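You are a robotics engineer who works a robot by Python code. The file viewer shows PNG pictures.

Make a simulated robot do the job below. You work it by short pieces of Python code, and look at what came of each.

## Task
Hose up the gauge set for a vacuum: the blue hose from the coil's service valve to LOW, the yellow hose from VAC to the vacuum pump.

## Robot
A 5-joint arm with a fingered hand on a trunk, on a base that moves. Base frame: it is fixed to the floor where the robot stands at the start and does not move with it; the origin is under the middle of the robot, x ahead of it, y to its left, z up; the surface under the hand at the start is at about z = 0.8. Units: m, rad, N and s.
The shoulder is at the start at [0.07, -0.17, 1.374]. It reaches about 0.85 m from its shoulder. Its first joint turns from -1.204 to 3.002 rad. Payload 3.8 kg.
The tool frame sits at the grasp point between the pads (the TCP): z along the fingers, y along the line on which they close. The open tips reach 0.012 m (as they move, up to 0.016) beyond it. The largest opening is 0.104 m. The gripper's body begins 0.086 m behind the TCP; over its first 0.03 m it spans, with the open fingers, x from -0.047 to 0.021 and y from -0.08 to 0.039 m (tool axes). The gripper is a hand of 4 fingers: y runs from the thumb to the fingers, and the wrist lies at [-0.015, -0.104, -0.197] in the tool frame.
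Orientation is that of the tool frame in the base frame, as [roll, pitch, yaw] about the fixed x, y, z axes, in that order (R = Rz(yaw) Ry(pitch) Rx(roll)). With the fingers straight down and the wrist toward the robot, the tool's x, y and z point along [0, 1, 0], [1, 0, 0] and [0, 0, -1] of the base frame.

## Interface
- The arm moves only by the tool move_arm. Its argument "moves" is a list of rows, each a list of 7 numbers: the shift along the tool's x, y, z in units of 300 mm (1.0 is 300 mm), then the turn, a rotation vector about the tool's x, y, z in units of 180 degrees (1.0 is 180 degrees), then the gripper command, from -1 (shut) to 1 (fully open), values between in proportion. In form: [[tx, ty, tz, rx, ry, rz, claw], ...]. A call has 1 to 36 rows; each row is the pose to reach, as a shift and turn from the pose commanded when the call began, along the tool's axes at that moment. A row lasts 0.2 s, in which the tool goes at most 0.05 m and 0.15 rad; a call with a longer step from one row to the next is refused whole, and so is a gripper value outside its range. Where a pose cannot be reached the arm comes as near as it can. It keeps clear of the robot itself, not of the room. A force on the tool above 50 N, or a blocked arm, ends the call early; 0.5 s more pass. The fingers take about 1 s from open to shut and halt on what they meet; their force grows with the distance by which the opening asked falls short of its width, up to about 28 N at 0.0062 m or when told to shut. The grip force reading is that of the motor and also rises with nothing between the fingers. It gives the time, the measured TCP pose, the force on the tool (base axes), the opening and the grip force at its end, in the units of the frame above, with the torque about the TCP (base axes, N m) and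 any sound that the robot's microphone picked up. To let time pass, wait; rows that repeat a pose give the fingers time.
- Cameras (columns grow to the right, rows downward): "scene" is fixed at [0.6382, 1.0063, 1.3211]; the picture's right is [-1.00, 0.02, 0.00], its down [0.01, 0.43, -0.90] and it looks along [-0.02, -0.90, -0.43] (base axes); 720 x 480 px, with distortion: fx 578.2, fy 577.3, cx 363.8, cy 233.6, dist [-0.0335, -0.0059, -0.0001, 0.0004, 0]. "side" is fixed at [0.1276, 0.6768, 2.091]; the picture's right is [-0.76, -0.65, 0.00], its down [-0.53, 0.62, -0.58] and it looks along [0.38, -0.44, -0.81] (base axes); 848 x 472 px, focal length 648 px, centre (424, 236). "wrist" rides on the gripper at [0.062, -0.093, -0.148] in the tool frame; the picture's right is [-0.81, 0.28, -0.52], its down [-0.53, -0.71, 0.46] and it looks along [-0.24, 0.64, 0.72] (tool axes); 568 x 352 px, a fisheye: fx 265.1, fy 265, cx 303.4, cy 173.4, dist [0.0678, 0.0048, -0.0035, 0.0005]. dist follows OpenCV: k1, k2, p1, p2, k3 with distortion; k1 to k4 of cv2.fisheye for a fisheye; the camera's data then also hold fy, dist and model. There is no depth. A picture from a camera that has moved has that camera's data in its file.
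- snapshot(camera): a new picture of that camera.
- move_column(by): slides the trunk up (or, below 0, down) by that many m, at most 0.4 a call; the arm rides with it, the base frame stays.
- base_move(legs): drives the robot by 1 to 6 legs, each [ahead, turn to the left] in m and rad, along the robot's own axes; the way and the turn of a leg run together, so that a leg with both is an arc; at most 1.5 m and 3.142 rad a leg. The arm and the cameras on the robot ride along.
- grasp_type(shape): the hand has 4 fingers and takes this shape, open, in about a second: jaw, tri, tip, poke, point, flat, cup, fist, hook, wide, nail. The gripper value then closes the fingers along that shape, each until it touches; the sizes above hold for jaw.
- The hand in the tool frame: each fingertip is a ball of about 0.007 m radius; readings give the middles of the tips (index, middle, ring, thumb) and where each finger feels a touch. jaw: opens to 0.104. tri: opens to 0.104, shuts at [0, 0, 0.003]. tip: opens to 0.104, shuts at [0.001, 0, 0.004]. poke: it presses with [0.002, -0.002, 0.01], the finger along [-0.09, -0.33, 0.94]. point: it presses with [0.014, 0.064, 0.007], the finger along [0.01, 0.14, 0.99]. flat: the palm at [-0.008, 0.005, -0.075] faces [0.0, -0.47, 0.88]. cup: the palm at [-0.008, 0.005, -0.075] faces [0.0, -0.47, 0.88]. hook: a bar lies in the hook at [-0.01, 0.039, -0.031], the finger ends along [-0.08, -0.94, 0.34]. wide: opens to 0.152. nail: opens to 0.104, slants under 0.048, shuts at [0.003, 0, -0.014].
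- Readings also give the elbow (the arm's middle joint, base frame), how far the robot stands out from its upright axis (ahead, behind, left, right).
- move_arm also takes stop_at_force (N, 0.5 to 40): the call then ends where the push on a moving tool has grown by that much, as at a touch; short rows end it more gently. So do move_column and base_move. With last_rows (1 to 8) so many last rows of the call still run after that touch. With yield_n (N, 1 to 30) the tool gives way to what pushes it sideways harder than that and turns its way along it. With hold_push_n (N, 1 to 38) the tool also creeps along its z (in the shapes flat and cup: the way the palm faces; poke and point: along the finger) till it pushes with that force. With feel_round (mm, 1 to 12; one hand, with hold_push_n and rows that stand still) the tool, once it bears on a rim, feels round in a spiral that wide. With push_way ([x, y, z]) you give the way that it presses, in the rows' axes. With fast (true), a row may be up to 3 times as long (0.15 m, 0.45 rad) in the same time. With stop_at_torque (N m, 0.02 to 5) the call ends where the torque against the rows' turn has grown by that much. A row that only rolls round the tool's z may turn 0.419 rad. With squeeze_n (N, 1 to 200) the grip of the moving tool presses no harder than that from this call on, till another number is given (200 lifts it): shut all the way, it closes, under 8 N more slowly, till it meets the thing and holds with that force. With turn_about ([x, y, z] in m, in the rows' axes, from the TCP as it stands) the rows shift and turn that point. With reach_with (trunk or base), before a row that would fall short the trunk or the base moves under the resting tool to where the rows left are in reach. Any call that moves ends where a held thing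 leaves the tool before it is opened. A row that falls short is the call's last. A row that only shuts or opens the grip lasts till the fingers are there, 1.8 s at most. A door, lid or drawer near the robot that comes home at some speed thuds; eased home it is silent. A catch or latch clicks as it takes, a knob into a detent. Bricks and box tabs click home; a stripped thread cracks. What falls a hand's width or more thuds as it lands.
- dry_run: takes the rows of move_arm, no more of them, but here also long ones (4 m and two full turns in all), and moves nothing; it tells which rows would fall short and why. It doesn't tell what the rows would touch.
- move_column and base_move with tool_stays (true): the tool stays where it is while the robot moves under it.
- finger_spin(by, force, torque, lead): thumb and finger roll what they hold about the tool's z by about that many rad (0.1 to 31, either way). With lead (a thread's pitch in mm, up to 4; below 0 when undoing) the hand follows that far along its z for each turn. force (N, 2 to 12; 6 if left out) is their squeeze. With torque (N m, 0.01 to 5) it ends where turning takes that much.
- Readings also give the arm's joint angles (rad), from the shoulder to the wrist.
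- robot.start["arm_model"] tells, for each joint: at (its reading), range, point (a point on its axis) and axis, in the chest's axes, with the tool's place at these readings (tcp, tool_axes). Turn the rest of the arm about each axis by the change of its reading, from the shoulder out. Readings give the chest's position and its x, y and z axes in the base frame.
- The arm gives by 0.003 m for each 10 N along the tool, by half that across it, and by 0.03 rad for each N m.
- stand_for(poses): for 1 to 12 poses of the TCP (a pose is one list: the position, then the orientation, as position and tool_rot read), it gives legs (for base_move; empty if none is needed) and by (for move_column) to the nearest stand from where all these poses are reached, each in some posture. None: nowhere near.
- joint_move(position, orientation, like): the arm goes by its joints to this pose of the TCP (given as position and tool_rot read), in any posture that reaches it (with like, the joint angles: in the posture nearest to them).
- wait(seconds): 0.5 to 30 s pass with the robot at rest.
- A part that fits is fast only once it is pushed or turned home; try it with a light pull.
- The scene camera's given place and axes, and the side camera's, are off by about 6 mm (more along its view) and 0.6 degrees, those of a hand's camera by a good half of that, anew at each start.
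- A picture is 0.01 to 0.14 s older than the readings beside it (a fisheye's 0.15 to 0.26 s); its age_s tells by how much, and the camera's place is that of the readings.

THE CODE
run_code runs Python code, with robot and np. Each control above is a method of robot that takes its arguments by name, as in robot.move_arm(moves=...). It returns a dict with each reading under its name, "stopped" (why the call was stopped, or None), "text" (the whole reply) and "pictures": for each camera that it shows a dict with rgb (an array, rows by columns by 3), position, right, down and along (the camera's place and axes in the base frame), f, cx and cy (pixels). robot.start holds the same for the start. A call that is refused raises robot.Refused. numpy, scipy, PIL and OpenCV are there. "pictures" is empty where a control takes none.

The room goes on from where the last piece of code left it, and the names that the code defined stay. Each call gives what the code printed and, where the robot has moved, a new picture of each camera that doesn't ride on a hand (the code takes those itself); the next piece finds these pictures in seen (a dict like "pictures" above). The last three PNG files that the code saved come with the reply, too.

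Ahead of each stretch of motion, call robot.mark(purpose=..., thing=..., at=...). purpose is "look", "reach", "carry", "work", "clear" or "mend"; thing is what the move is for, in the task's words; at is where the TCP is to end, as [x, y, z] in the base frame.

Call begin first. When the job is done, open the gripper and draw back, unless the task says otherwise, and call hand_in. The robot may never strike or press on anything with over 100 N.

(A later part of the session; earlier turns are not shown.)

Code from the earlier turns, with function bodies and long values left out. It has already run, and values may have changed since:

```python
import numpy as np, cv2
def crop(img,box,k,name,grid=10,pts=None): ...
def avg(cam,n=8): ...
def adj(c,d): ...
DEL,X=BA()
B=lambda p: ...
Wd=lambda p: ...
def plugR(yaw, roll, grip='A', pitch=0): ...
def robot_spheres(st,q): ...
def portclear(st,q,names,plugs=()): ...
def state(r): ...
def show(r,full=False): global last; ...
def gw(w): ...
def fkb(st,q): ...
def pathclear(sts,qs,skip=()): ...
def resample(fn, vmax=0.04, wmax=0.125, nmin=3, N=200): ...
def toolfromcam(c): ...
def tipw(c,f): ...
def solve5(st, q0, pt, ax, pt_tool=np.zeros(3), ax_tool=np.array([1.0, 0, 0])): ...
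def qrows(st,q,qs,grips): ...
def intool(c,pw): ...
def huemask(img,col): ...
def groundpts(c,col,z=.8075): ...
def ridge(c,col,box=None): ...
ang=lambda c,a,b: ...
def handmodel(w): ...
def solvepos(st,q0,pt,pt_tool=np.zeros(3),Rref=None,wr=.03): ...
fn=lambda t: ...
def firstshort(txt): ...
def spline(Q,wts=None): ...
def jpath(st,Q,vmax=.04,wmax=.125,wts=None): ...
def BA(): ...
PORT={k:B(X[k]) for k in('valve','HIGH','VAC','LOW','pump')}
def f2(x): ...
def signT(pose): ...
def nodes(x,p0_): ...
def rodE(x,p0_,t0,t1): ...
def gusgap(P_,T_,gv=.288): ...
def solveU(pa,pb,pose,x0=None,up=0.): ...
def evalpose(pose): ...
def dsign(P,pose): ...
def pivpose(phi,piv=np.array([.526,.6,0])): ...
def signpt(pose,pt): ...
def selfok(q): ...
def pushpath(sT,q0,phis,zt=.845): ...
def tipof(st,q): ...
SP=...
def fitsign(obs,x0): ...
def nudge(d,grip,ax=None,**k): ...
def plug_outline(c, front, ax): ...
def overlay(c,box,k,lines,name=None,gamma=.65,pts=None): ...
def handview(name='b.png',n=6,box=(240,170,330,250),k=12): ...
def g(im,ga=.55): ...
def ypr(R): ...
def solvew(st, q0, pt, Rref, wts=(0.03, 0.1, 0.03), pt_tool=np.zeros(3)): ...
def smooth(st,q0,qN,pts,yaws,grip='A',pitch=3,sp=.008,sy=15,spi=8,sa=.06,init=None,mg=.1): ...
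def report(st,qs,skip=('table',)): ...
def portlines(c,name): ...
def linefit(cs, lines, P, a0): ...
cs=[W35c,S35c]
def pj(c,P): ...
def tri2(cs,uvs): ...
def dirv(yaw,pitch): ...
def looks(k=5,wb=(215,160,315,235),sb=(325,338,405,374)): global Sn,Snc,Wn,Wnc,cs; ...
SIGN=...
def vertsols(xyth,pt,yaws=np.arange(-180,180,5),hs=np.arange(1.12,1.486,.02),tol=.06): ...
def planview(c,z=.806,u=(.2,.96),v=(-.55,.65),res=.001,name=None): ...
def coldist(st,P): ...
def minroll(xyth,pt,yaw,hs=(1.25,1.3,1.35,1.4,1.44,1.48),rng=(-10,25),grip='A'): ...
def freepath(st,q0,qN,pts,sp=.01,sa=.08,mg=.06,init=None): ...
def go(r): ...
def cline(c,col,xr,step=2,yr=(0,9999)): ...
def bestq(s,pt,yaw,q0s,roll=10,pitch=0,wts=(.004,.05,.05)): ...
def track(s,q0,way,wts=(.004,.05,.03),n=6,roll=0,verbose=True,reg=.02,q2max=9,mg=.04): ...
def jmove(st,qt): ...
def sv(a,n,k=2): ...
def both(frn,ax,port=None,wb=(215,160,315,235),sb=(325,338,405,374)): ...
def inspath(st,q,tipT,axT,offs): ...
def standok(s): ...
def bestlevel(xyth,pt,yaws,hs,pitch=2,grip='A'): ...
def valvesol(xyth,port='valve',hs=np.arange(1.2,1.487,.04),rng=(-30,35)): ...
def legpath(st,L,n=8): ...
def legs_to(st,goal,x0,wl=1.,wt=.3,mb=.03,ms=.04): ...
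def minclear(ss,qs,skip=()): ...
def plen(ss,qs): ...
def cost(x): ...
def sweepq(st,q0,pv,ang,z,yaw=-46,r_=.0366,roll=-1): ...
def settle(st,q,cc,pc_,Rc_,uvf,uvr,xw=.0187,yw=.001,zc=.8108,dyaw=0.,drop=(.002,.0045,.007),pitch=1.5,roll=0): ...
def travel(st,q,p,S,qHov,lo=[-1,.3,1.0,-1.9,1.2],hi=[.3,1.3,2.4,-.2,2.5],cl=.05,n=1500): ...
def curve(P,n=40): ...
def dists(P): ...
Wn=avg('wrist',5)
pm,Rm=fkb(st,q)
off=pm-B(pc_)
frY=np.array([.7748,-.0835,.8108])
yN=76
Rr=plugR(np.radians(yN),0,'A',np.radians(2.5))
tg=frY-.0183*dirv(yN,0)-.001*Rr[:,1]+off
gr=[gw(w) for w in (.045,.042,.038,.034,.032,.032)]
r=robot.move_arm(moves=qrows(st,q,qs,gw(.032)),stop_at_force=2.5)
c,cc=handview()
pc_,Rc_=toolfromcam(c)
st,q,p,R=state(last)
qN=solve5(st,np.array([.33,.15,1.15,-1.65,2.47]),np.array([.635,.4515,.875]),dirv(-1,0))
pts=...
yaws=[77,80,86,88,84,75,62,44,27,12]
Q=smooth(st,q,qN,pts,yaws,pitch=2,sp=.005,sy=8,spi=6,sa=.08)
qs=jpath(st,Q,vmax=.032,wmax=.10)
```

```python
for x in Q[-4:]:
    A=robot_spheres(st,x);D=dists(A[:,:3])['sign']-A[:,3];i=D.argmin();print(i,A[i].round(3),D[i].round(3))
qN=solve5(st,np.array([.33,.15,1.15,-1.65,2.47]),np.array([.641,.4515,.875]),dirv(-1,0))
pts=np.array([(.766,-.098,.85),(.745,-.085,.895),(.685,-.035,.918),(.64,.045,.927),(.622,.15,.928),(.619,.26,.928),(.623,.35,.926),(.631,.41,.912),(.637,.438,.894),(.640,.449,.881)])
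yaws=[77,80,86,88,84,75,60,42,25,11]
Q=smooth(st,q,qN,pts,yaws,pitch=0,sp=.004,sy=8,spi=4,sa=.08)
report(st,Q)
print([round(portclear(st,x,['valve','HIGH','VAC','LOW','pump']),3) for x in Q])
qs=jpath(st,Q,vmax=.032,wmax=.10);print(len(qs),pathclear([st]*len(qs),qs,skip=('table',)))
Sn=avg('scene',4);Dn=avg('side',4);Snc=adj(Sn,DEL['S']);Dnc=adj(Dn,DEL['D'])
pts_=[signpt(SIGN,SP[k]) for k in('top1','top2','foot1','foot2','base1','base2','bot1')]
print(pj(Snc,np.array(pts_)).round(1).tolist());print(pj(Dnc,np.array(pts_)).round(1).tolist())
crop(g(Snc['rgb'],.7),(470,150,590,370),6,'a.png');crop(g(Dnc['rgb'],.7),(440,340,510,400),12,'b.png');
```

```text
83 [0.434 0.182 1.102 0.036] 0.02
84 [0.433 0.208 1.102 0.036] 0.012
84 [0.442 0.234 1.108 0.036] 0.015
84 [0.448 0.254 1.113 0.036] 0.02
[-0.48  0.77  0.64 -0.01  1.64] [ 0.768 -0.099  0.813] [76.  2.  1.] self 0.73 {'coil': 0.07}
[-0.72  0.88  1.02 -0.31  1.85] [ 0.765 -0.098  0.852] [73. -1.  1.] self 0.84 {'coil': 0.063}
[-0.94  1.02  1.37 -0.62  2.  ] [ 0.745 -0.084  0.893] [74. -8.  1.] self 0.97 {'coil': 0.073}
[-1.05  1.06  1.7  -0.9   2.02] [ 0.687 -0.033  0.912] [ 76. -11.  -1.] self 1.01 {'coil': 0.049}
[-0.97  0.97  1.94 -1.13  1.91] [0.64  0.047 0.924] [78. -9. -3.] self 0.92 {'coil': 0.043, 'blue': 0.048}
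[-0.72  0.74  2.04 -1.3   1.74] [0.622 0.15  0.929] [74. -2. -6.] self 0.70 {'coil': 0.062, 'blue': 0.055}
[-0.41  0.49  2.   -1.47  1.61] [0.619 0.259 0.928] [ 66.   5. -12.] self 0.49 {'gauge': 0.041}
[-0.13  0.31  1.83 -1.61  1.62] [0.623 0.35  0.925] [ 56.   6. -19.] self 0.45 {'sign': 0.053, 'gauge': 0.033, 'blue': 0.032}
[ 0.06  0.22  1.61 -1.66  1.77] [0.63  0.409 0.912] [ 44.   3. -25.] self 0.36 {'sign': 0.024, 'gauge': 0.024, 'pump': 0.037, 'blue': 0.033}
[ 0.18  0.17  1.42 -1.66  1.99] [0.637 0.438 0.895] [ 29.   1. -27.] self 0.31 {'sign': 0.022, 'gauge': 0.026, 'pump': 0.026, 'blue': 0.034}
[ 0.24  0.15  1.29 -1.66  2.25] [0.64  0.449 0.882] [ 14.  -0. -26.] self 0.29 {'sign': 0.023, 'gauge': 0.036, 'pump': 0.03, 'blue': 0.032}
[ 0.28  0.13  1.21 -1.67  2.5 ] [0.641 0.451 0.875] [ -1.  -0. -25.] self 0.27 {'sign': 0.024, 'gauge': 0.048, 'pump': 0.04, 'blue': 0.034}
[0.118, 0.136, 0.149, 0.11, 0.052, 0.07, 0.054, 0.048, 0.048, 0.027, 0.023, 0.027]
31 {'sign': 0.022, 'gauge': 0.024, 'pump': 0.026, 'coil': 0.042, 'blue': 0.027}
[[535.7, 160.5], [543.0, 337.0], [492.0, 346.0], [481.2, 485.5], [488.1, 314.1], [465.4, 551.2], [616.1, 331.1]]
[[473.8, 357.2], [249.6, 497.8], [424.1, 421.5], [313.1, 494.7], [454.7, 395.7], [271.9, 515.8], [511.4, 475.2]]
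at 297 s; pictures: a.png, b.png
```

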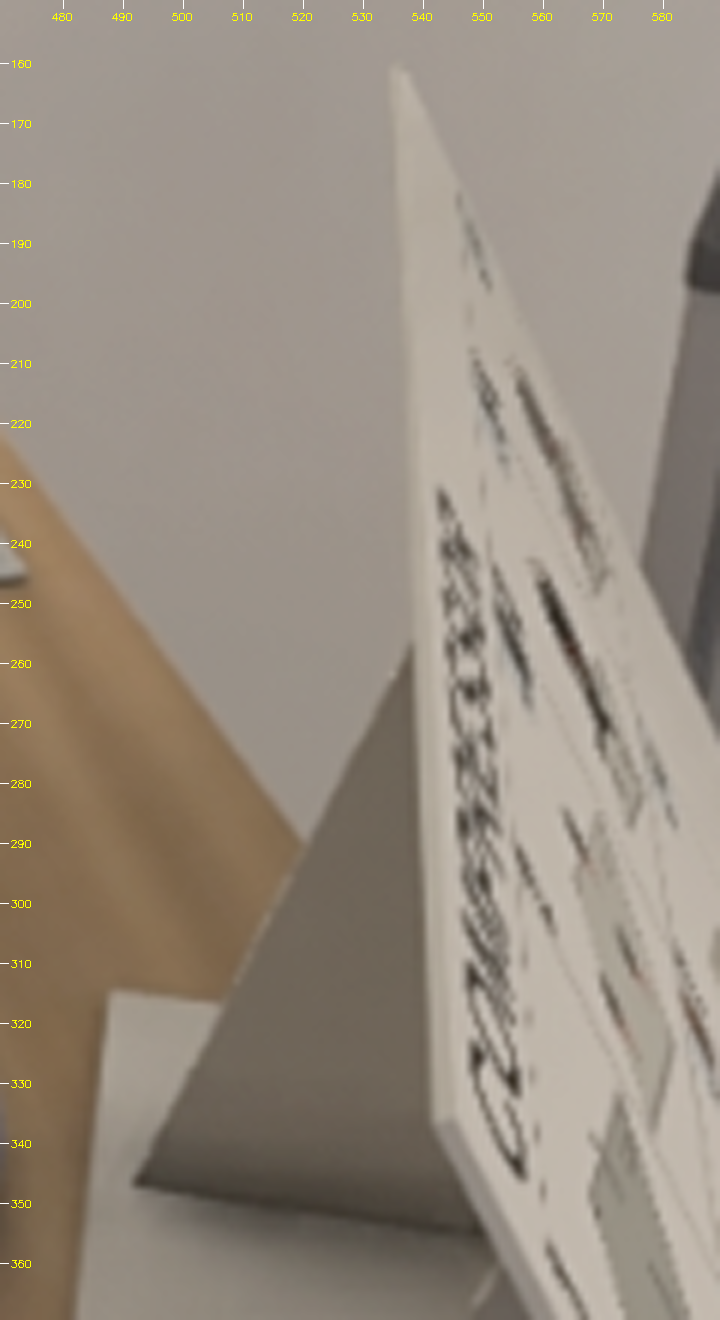

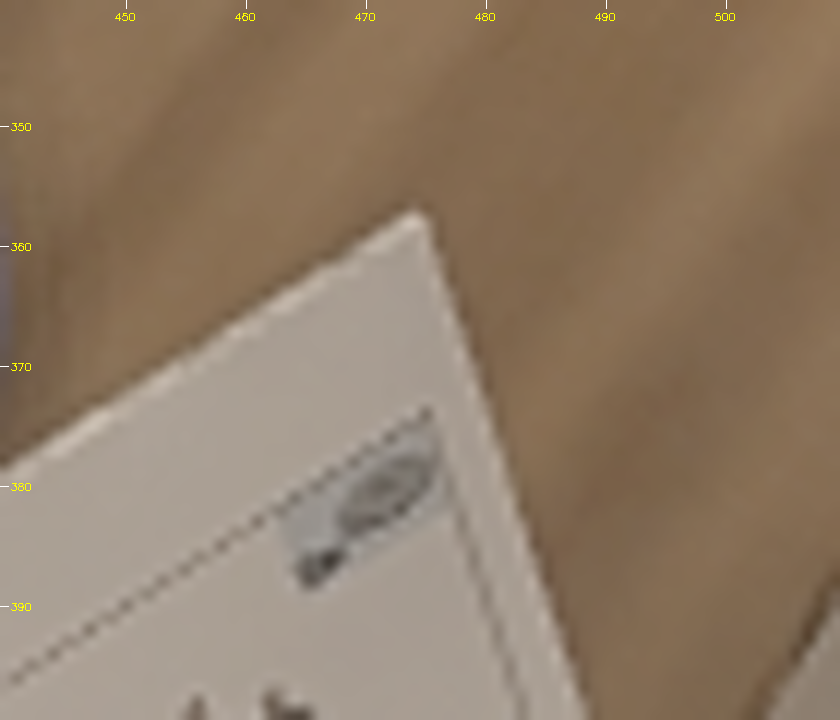

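```python
sH=(*st[:3],st[3]+.02)
qN=solve5(sH,np.array([.33,.15,1.15,-1.65,2.47]),np.array([.641,.4515,.875]),dirv(-1,0))
pts=np.array([(.764,-.097,.862),(.74,-.082,.899),(.685,-.035,.918),(.64,.045,.927),(.622,.15,.928),(.618,.26,.928),(.620,.35,.926),(.628,.41,.912),(.635,.438,.894),(.639,.449,.881)])
Q=smooth(sH,q,qN,pts,yaws,pitch=0,sp=.004,sy=8,spi=4,sa=.08)
report(sH,Q)
qs=jpath(sH,Q,vmax=.032,wmax=.10);print(len(qs),pathclear([sH]*len(qs),qs,skip=('table',)))
print([l for l in last['text'].split('\n') if 'trunk' in l])
```

```text
[-0.48  0.77  0.64 -0.01  1.64] [ 0.768 -0.099  0.833] [76.  2.  1.] self 0.73 {'coil': 0.071}
[-0.69  0.86  0.96 -0.23  1.8 ] [ 0.763 -0.097  0.865] [75.  0. -0.] self 0.82 {'coil': 0.074}
[-0.91  0.99  1.29 -0.46  1.92] [ 0.74  -0.081  0.899] [78. -5. -2.] self 0.94 {'coil': 0.077}
[-1.04  1.04  1.61 -0.7   1.93] [ 0.686 -0.034  0.914] [83. -9. -5.] self 0.99 {'coil': 0.05}
[-0.97  0.94  1.86 -0.95  1.83] [0.64  0.046 0.924] [83. -7. -6.] self 0.90 {'coil': 0.042, 'blue': 0.046}
[-0.72  0.71  1.97 -1.17  1.68] [0.622 0.15  0.928] [78. -0. -7.] self 0.68 {'coil': 0.061, 'blue': 0.054}
[-0.41  0.47  1.93 -1.38  1.58] [0.618 0.259 0.928] [ 68.   5. -13.] self 0.47 {'gauge': 0.041}
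[-0.14  0.3   1.77 -1.54  1.61] [0.62  0.35  0.925] [ 57.   5. -20.] self 0.44 {'sign': 0.06, 'gauge': 0.035, 'blue': 0.031}
[ 0.06  0.21  1.55 -1.59  1.77] [0.627 0.409 0.912] [ 44.   3. -25.] self 0.35 {'sign': 0.036, 'gauge': 0.026, 'pump': 0.039, 'blue': 0.033}
[ 0.18  0.17  1.35 -1.59  2.  ] [0.634 0.438 0.895] [ 29.   1. -27.] self 0.31 {'sign': 0.036, 'gauge': 0.028, 'pump': 0.028, 'blue': 0.034}
[ 0.25  0.14  1.21 -1.58  2.25] [0.639 0.449 0.882] [ 14.  -0. -27.] self 0.28 {'sign': 0.039, 'gauge': 0.036, 'pump': 0.031, 'blue': 0.032}
[ 0.29  0.13  1.13 -1.59  2.51] [0.641 0.451 0.875] [ -1.  -0. -25.] self 0.27 {'sign': 0.041, 'gauge': 0.048, 'pump': 0.04, 'blue': 0.034}
30 {'sign': 0.035, 'gauge': 0.026, 'pump': 0.028, 'coil': 0.041, 'blue': 0.027}
['trunk travel left (down, up): [-0.914, 0.026]']
at 297 s; pictures: none, as the robot has not moved
```

```python
st,q,p,R=state(last);pm,Rm=fkb(st,q)
dz=Rm.T@np.array([0,0,-.0018])/.3
rw=[[float(dz[0]),float(dz[1]),float(dz[2]),0,0,0,g_] for g_ in (gw(.024),-1,-1)]
r=robot.move_arm(moves=rw,squeeze_n=24)
st,q,p,R=go(r);print(ypr(R))
c,cc=handview(n=3);pc_,Rc_=toolfromcam(c)
```

```text
t 297.7 stopped None | base [0.1681 0.2067] hd 55.2 h 1.4626 q [-0.468  0.763  0.628 -0.009  1.63 ]
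  tcp [ 0.7695 -0.0974  0.8106] x [0.2416 0.9693 0.045 ] y [ 0.97   -0.2426  0.0176] F [ 0.5483 -1.3709  1.9   ] M [ 0.0375 -0.0244  0.03  ] w 0.0178 gf 24.1
   mean force: [0.15, -0.09, 0.48]
   fingertips: [[0.0069, 0.0161, 0.0042], [-0.0105, 0.0165, 0.0035], [-0.0282, 0.0148, 0.0013], [0.0014, -0.0099, 0.0011]]
   touch: [[0.008, 0.012, 0.0026], [-0.0089, 0.0114, 0.0024], -, [0.0022, -0.0049, 0.0006]]
   joints allow a turn about the tool's z of: [0.175, 0.0]
   stops so far: 1
[76.0059  2.5783  1.007 ]
at 298 s; pictures: scene, side, b.png
```

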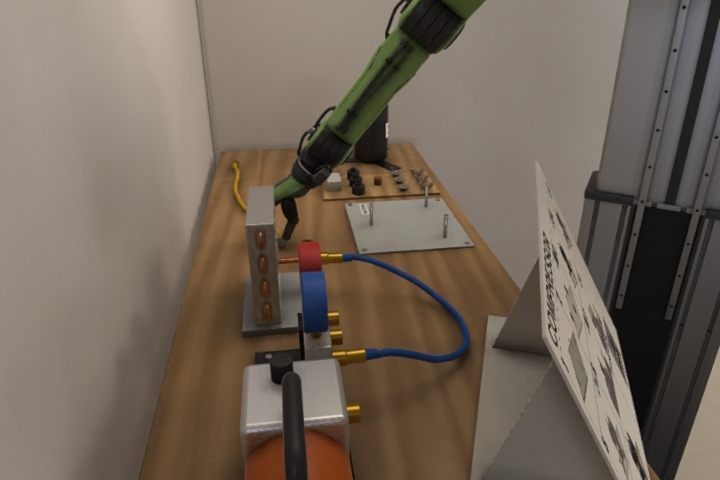

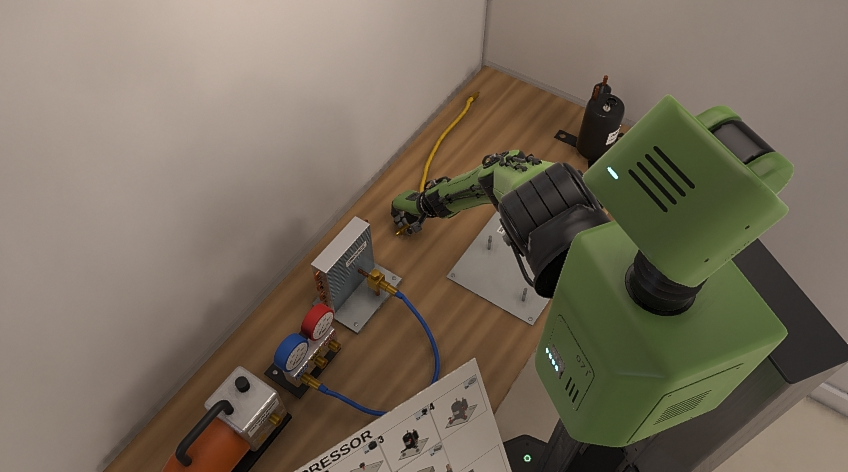

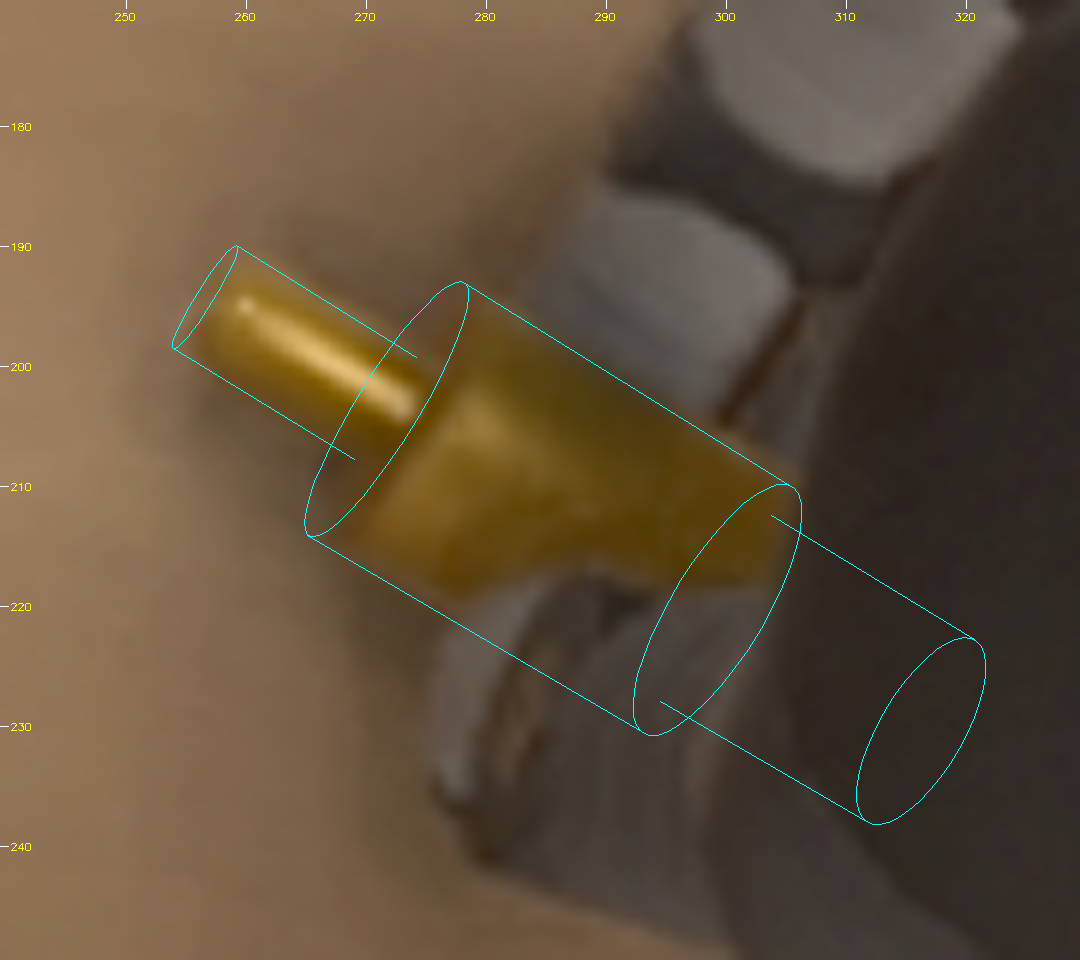

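```python
robot.mark(purpose='carry',thing='yellow hose to the vacuum pump',at=[float(x) for x in Wd(PORT['pump']-[.016,0,0])])
st,q,p,R=go(robot.move_column(by=.02))
qN=solve5(st,qN,np.array([.641,.4515,.875]),dirv(-1,0))
Q=smooth(st,q,qN,pts,yaws,pitch=0,sp=.004,sy=8,spi=4,sa=.08,init=Q[1:-1])
qs=jpath(st,Q,vmax=.032,wmax=.10);assert minclear([st]*len(qs[3:]),qs[3:],skip=('table',))>.02
P=np.array([fkb(st,x)[0] for x in qs]);k=int(np.argmax(P[:,1]>.29))+1
r=robot.move_arm(moves=qrows(st,q,qs[:k],-1))
st,q,p,R=go(r);print(ypr(R),q-qs[k-1])
c,cc=handview(n=2)
```

```text
t 299.5 stopped None | base [0.1688 0.2059] hd 55.2 h 1.4796 q [-0.476  0.766  0.641 -0.016  1.637]
  tcp [ 0.7705 -0.0977  0.8303] x [0.2396 0.9698 0.045 ] y [ 0.9705 -0.2406  0.0166] F [-0.0453 -0.3974 -0.1   ] M [-0.0176  0.0221  0.    ] w 0.013 gf 23.3
   fingertips: [[0.006, 0.014, 0.0037], [-0.0112, 0.0137, 0.0042], [-0.0277, 0.0122, -0.0012], [0.0028, -0.0106, 0.002]]
   touch: [[0.0074, 0.0107, 0.0035], [-0.0091, 0.0107, 0.0029], -, [0.0016, -0.0057, 0.0017]]
   stops so far: 1
t 303.9 stopped None | base [0.1697 0.2058] hd 55.2 h 1.4812 q [-0.283  0.38   1.871 -1.466  1.587]
  tcp [0.6192 0.3019 0.9254] x [0.4554 0.8849 0.0978] y [ 0.866  -0.4147 -0.2794] F [-0.4201 -0.1534 -0.3   ] M [0.0023 0.0199 0.    ] w 0.0103 gf 23.5
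   fingertips: [[0.0084, 0.0134, 0.0041], [-0.0112, 0.0137, 0.0042], [-0.027, 0.0111, -0.0003], [0.0026, -0.0107, 0.0019]]
   touch: [[0.0091, 0.01, 0.004], [-0.0102, 0.0095, 0.0037], -, [0.0022, -0.007, 0.0029]]
   joints allow a turn about the tool's z of: [0.0, -0.175]
   stops so far: 1
[ 62.7706   5.615  -16.2256] [ 0.0012 -0.0022 -0.0119  0.0083  0.0032]
at 304 s; pictures: scene, side, b.png
```

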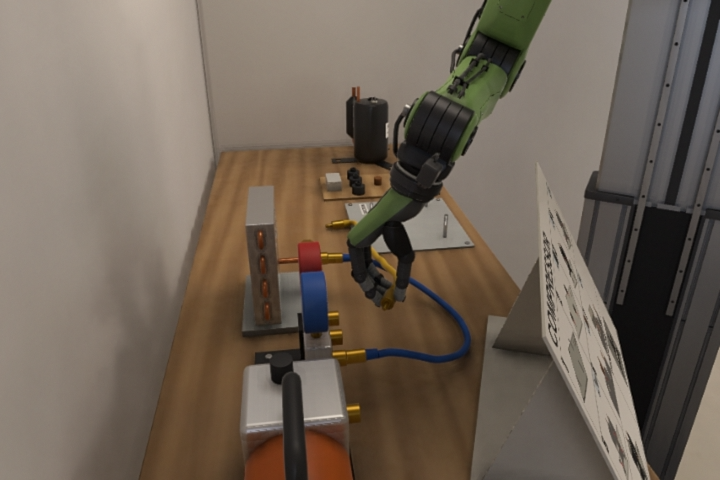

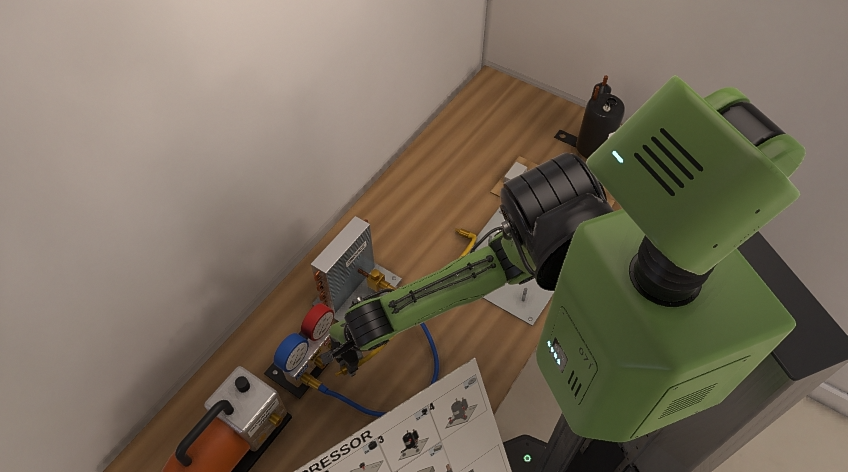

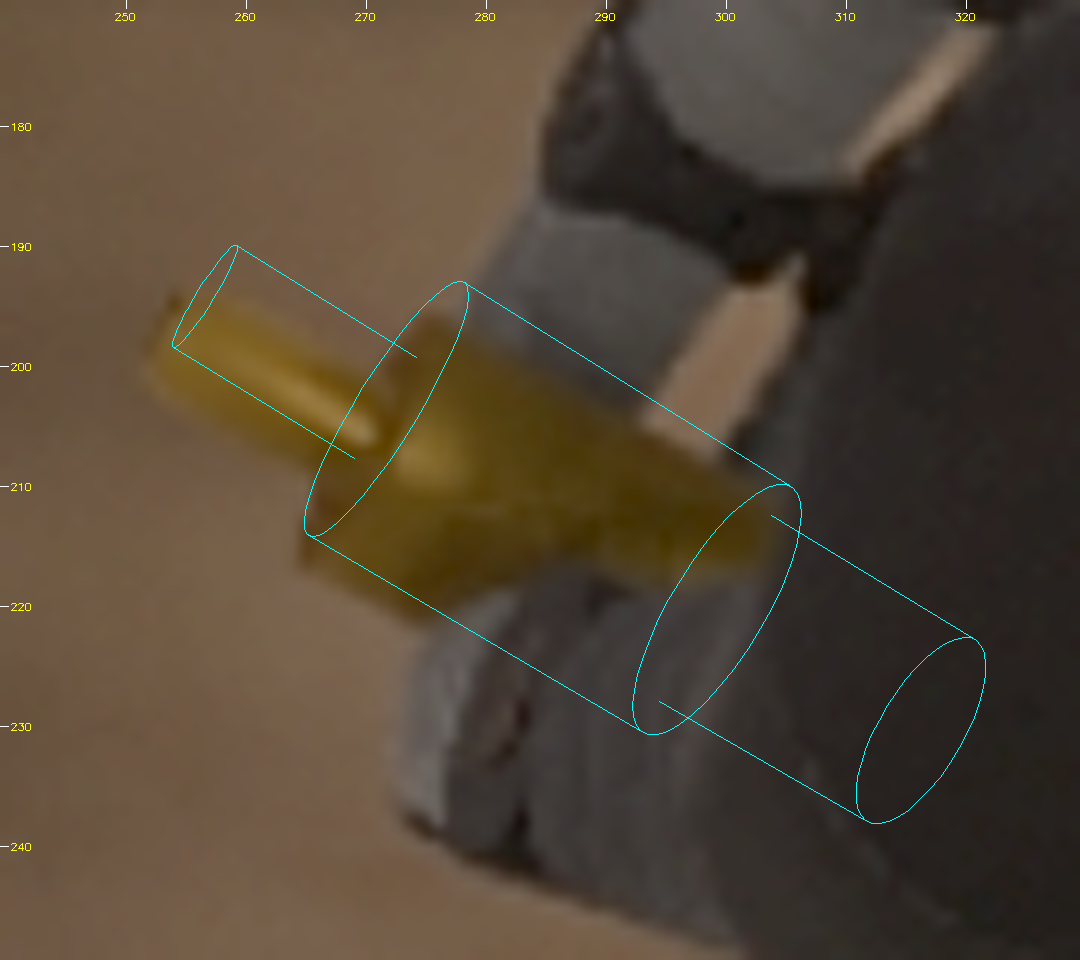

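```python
st,q,p,R=state(last)
r=robot.move_arm(moves=qrows(st,qs[k-1],qs[k:],-1))
st,q,p,R=show(r);print(ypr(R),q-qs[-1])
looks(k=4,wb=(215,160,315,235),sb=(335,395,415,431))
```

```text
t 307.1 stopped None | base [0.1697 0.2055] hd 55.2 h 1.4812 q [ 0.295  0.126  1.131 -1.597  2.508]
  tcp [0.6417 0.4525 0.8748] x [ 0.9998 -0.0184 -0.001 ] y [-0.0171 -0.9039 -0.4274] F [-0.7634 -0.5169 -0.4   ] M [-0.0011 -0.0099  0.05  ] w 0.0099 gf 24.9
   fingertips: [[0.0084, 0.0134, 0.0041], [-0.0109, 0.0123, 0.0042], [-0.027, 0.013, 0.0], [0.0022, -0.0133, 0.0018]]
   touch: [[0.0094, 0.0091, 0.0043], [-0.0088, 0.0084, 0.0047], -, [0.0016, -0.0081, 0.0028]]
   joints allow a turn about the tool's z of: [0.0, 0.0]
   stops so far: 1
[ -1.0569  -0.0573 -25.3014] [ 0.0046  0.0003 -0.0103  0.0012  0.0021]
at 307 s; pictures: scene, side, a.png, b.png
```

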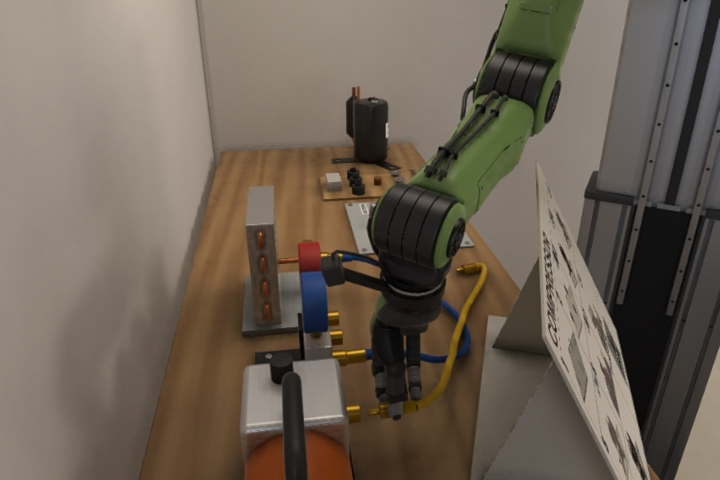

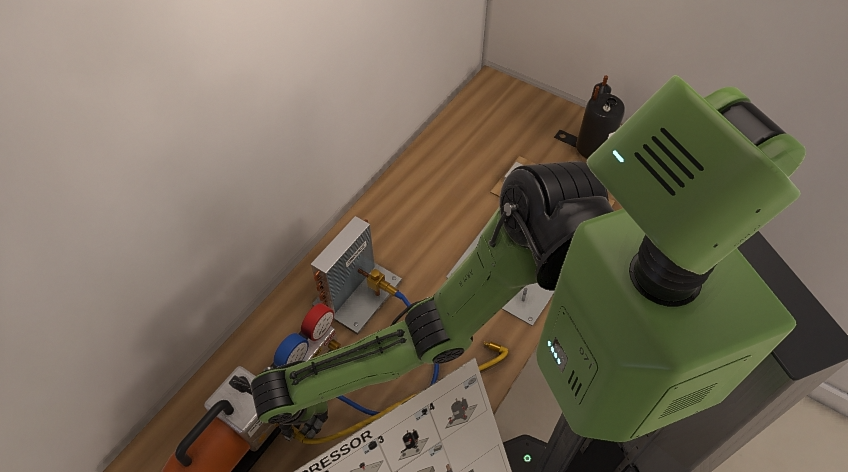

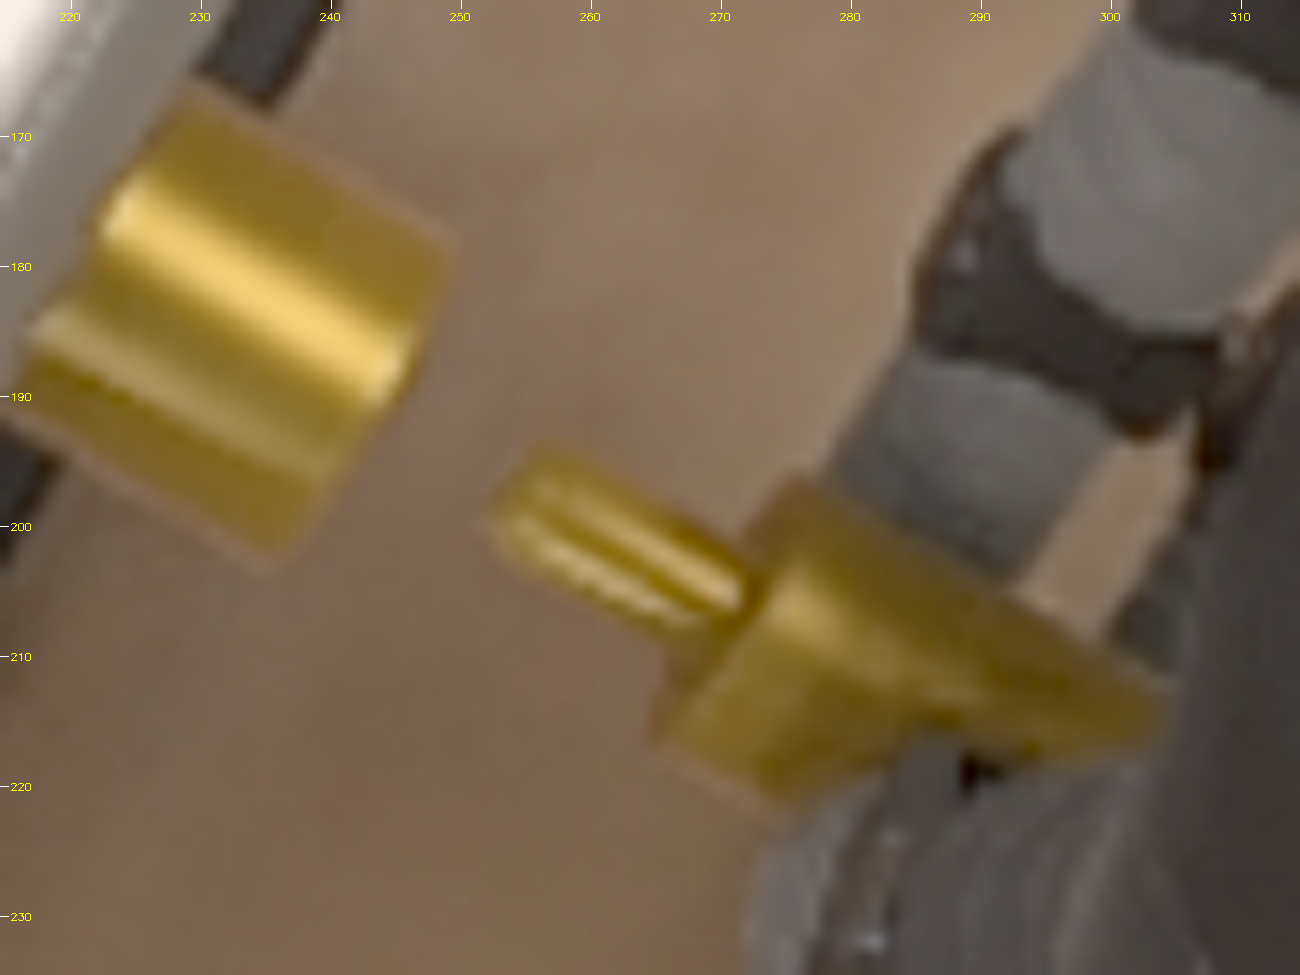

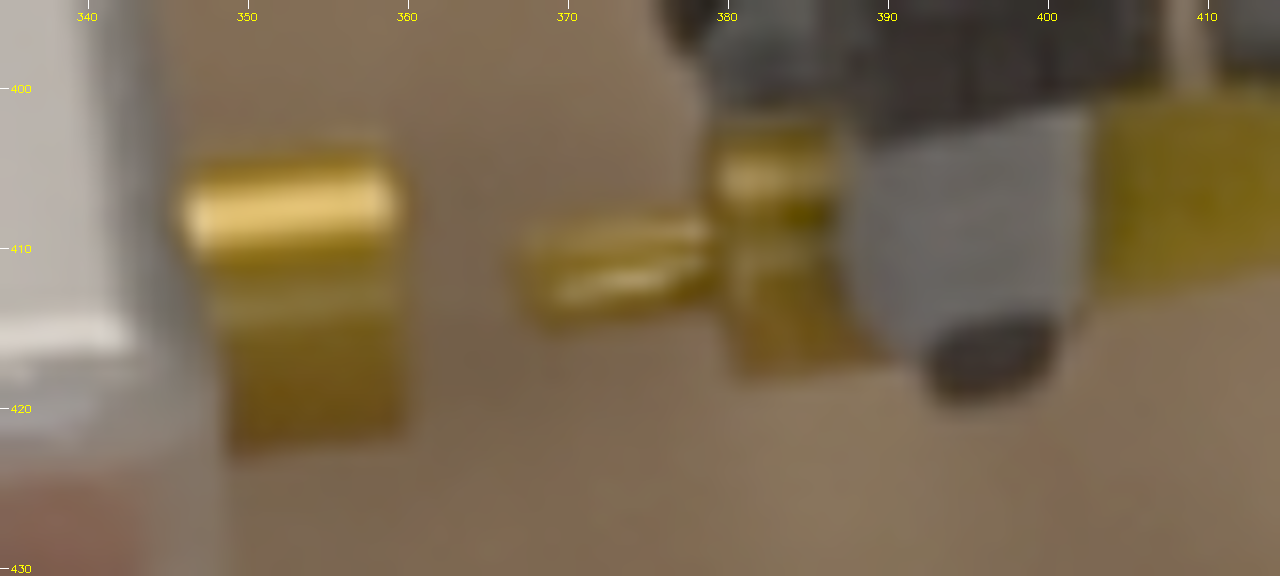

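```python
port=tri2(cs,[(242.6,190.7),(359.4,412.1)]);tip=tri2(cs,[(253.9,196.8),(366.7,411.7)]);frn=tri2(cs,[(270.0,205.8),(379.3,410.1)])
print(port,tip,frn)
a=linefit(cs,[.59,-.135],frn[0],[0,0]);print(a,linefit(cs,[.59,-.10],port[0],[0,0]))
both(frn[0],dirv(*a),port[0],sb=(335,395,425,431))
```

```text
(array([0.6825, 0.4522, 0.8728]), array([-0.12, -0.08,  0.23, -0.03])) (array([0.6738, 0.4518, 0.872 ]), array([-0.46, -0.27,  0.83, -0.16])) (array([0.6606, 0.4516, 0.8721]), array([-0.16, -0.08,  0.27, -0.07]))
[-0.6212 -2.6854] [0.3169 0.7551]
at 307 s; pictures: a.png, b.png
```

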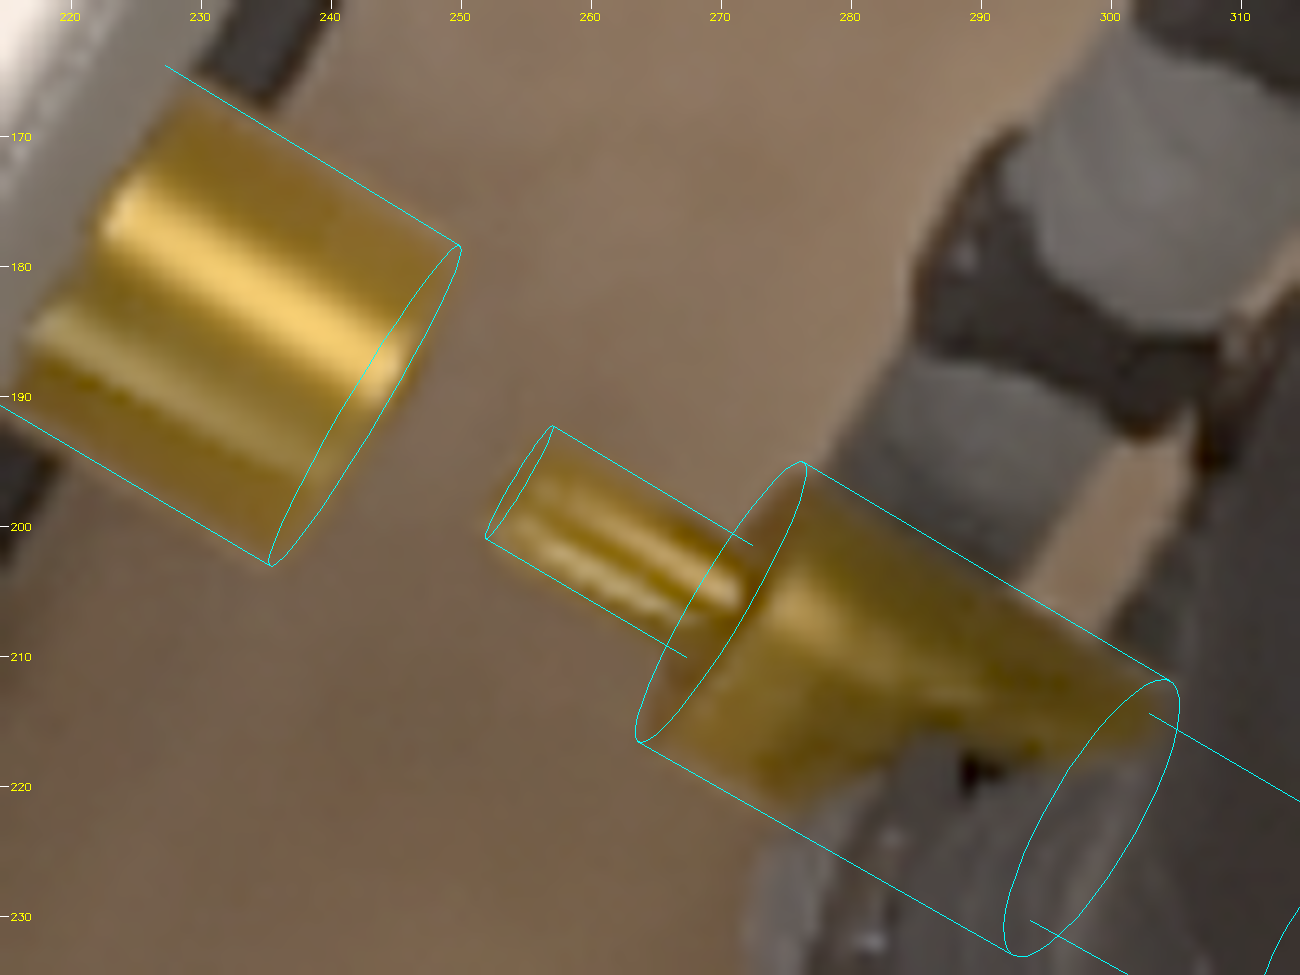

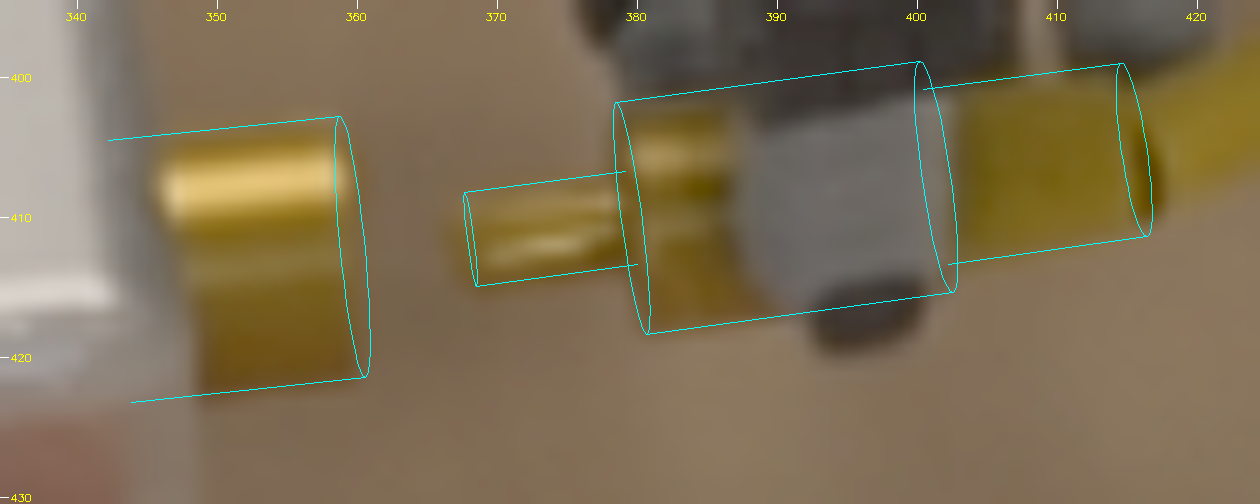

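```python
st,q,p,R=state(last);pm,Rm=fkb(st,q)
tipT=Rm.T@(tip[0]-pm);axT=Rm.T@dirv(-.6,-2);print(tipT,axT)
qq=q;qs=[]
for x in(-.005,-.002,.002,.006,.010):
    qq=solve5(st,qq,port[0]+[x,0,0],np.array([1.,0,0]),tipT,axT);qs.append(qq)
qs2=[]
for x in(.014,.018,.021,.024):
    qq=solve5(st,qq,port[0]+[x,0,0],np.array([1.,0,0]),tipT,axT);qs2.append(qq)
report(st,[qs[0],qs2[0]])
robot.mark(purpose='work',thing='yellow hose into the vacuum pump',at=[float(x) for x in Wd(fkb(st,qs2[0])[0])])
r=robot.move_arm(moves=qrows(st,q,qs,-1),stop_at_force=7)
st,q,p,R=show(r)
if r['stopped'] is None and np.linalg.norm(r['force'])<6:
    r=robot.move_arm(moves=qrows(st,qs[-1],qs2,-1),stop_at_force=22)
    st,q,p,R=show(r)
print(ypr(R))
looks(k=3,wb=(225,165,305,225),sb=(335,395,415,431))
```

```text
[0.0315 0.     0.0039] [0.9994 0.0046 0.0341]
[ 0.26  0.13  1.17 -1.56  2.51] [0.646 0.451 0.875] [ -1.   2. -27.] self 0.27 {'sign': 0.038, 'gauge': 0.044, 'pump': 0.036, 'blue': 0.032}
[ 0.32  0.15  1.08 -1.54  2.49] [0.665 0.451 0.875] [ -1.   2. -26.] self 0.29 {'sign': 0.05, 'gauge': 0.027, 'pump': 0.017, 'blue': 0.032}
t 308.6 stopped None | base [0.1665 0.2063] hd 55.2 h 1.4795 q [ 0.311  0.145  1.098 -1.545  2.496]
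  tcp [0.6593 0.4523 0.8739] x [ 0.9994 -0.0114  0.032 ] y [ 0.0039 -0.8963 -0.4434] F [-5.5577 -1.0778  0.7   ] M [0.0111 0.0088 0.05  ] w 0.0098 gf 23.9
   fingertips: [[0.0084, 0.0134, 0.0041], [-0.0109, 0.0123, 0.0042], [-0.027, 0.013, 0.0], [0.002, -0.0122, 0.0021]]
   touch: [[0.0095, 0.0102, 0.0034], [-0.0087, 0.0089, 0.0037], -, [0.0022, -0.0071, 0.0034]]
   joints allow a turn about the tool's z of: [0.0, 0.0]
   stops so far: 1
t 310.0 stopped None | base [0.1648 0.207 ] hd 55.2 h 1.4812 q [ 0.344  0.155  1.045 -1.539  2.48 ]
  tcp [0.666  0.4523 0.8734] x [ 0.9996 -0.0064  0.027 ] y [ 0.0057 -0.9046 -0.4263] F [-13.0888  -0.9243   2.7   ] M [-0.0088  0.0111  0.01  ] w 0.0083 gf 23.6
   fingertips: [[0.0039, 0.0133, 0.0055], [-0.0134, 0.013, 0.0041], [-0.027, 0.013, 0.0], [-0.0007, -0.0112, 0.0019]]
   touch: [[0.0036, 0.0103, 0.004], [-0.0095, 0.009, 0.0039], -, [0.0002, -0.0081, 0.002]]
   joints allow a turn about the tool's z of: [0.0, 0.0]
   heard: snap
   stops so far: 1
[ -0.3694   1.547  -25.2343]
at 310 s; pictures: scene, side, a.png, b.png
```

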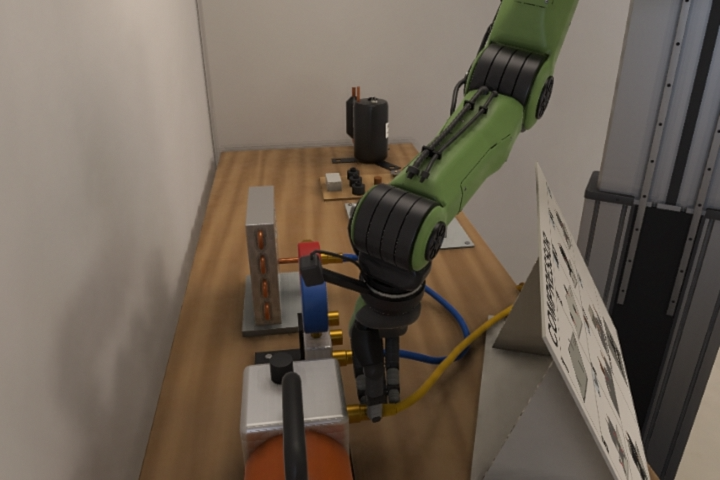

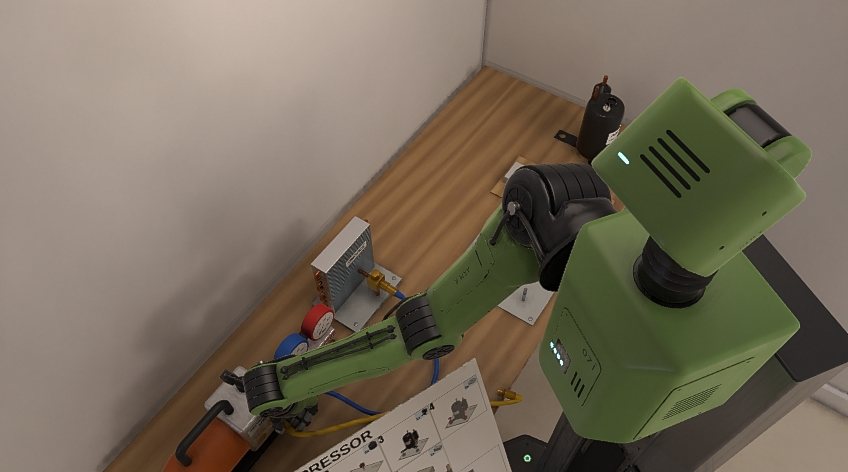

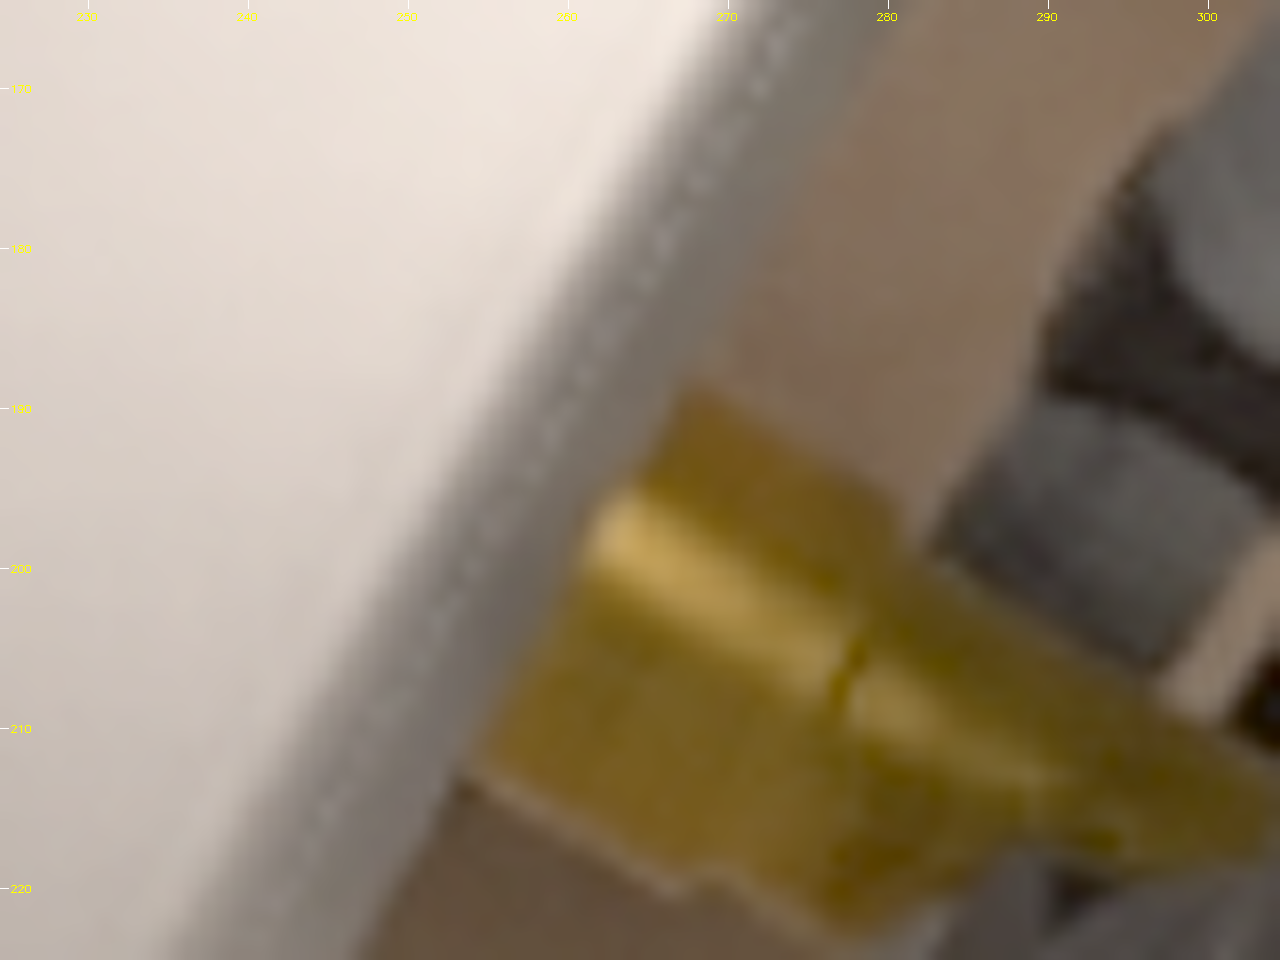

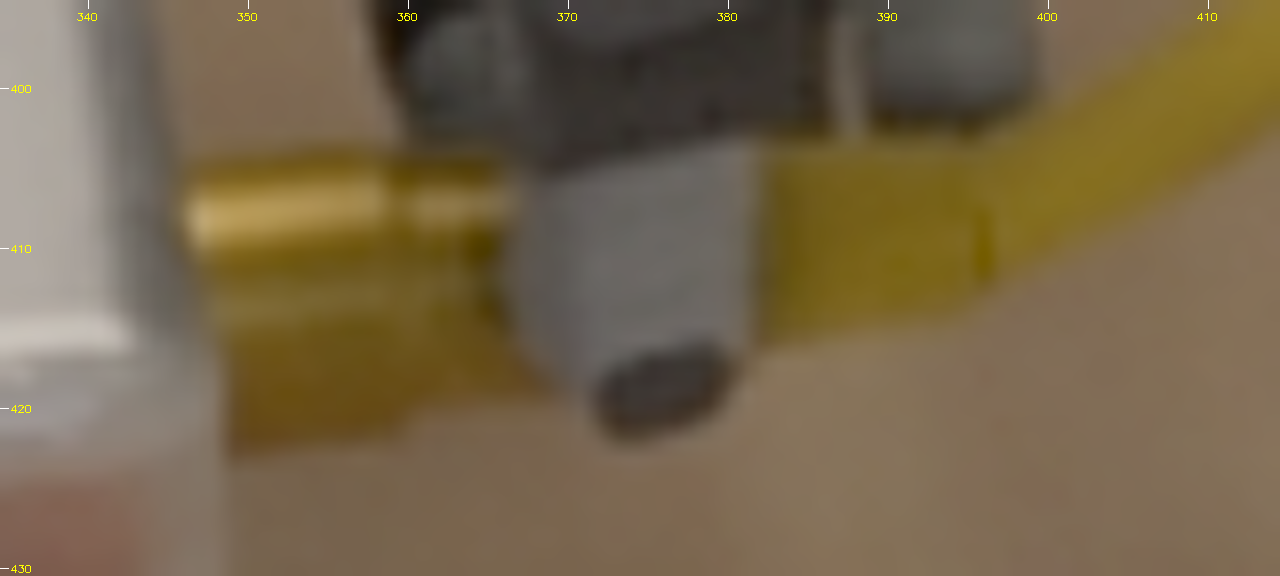

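```python
st,q,p,R=state(last);p_before=p.copy()
qs=inspath(st,q,tipT,axT,[(x,0,0) for x in (-.005,-.009,-.012,-.0135,-.0135,-.0135)])
r=robot.move_arm(moves=qrows(st,q,qs,-1))
st,q,p,R=go(r);print(B(r['mean force']),p-p_before)
looks(k=3,wb=(225,165,305,225),sb=(335,395,415,431))
Dn=avg('side',4);Dnc=adj(Dn,DEL['D'])
crop(g(Sn['rgb'],.65),(340,150,600,440),4,'b.png');crop(g(Dn['rgb'],.7),(420,340,560,450),9,'c.png');
```

```text
t 311.3 stopped None | base [0.1707 0.2059] hd 55.2 h 1.4798 q [ 0.312  0.152  1.101 -1.538  2.491]
  tcp [0.6657 0.4525 0.8739] x [ 0.9991 -0.0094  0.042 ] y [ 0.0103 -0.895  -0.4459] F [ 7.9197  0.6074 -0.3   ] M [-0.0014 -0.1005  0.12  ] w 0.008 gf 23.4
   mean force: [7.18, 0.62, 0.54]
   fingertips: [[0.0018, 0.0133, 0.0041], [-0.0114, 0.0137, 0.0035], [-0.0274, 0.0098, 0.0004], [-0.0008, -0.0134, 0.0033]]
   touch: [[0.0018, 0.0093, 0.0044], [-0.0108, 0.0089, 0.0036], [-0.0268, 0.0049, 0.0023], [-0.0011, -0.0079, 0.0034]]
   joints allow a turn about the tool's z of: [0.0, 0.0]
   stops so far: 1
[ 7.204  -0.1968  0.54  ] [-0.0003  0.0002  0.0005]
at 311 s; pictures: scene, side, a.png, b.png, c.png
```

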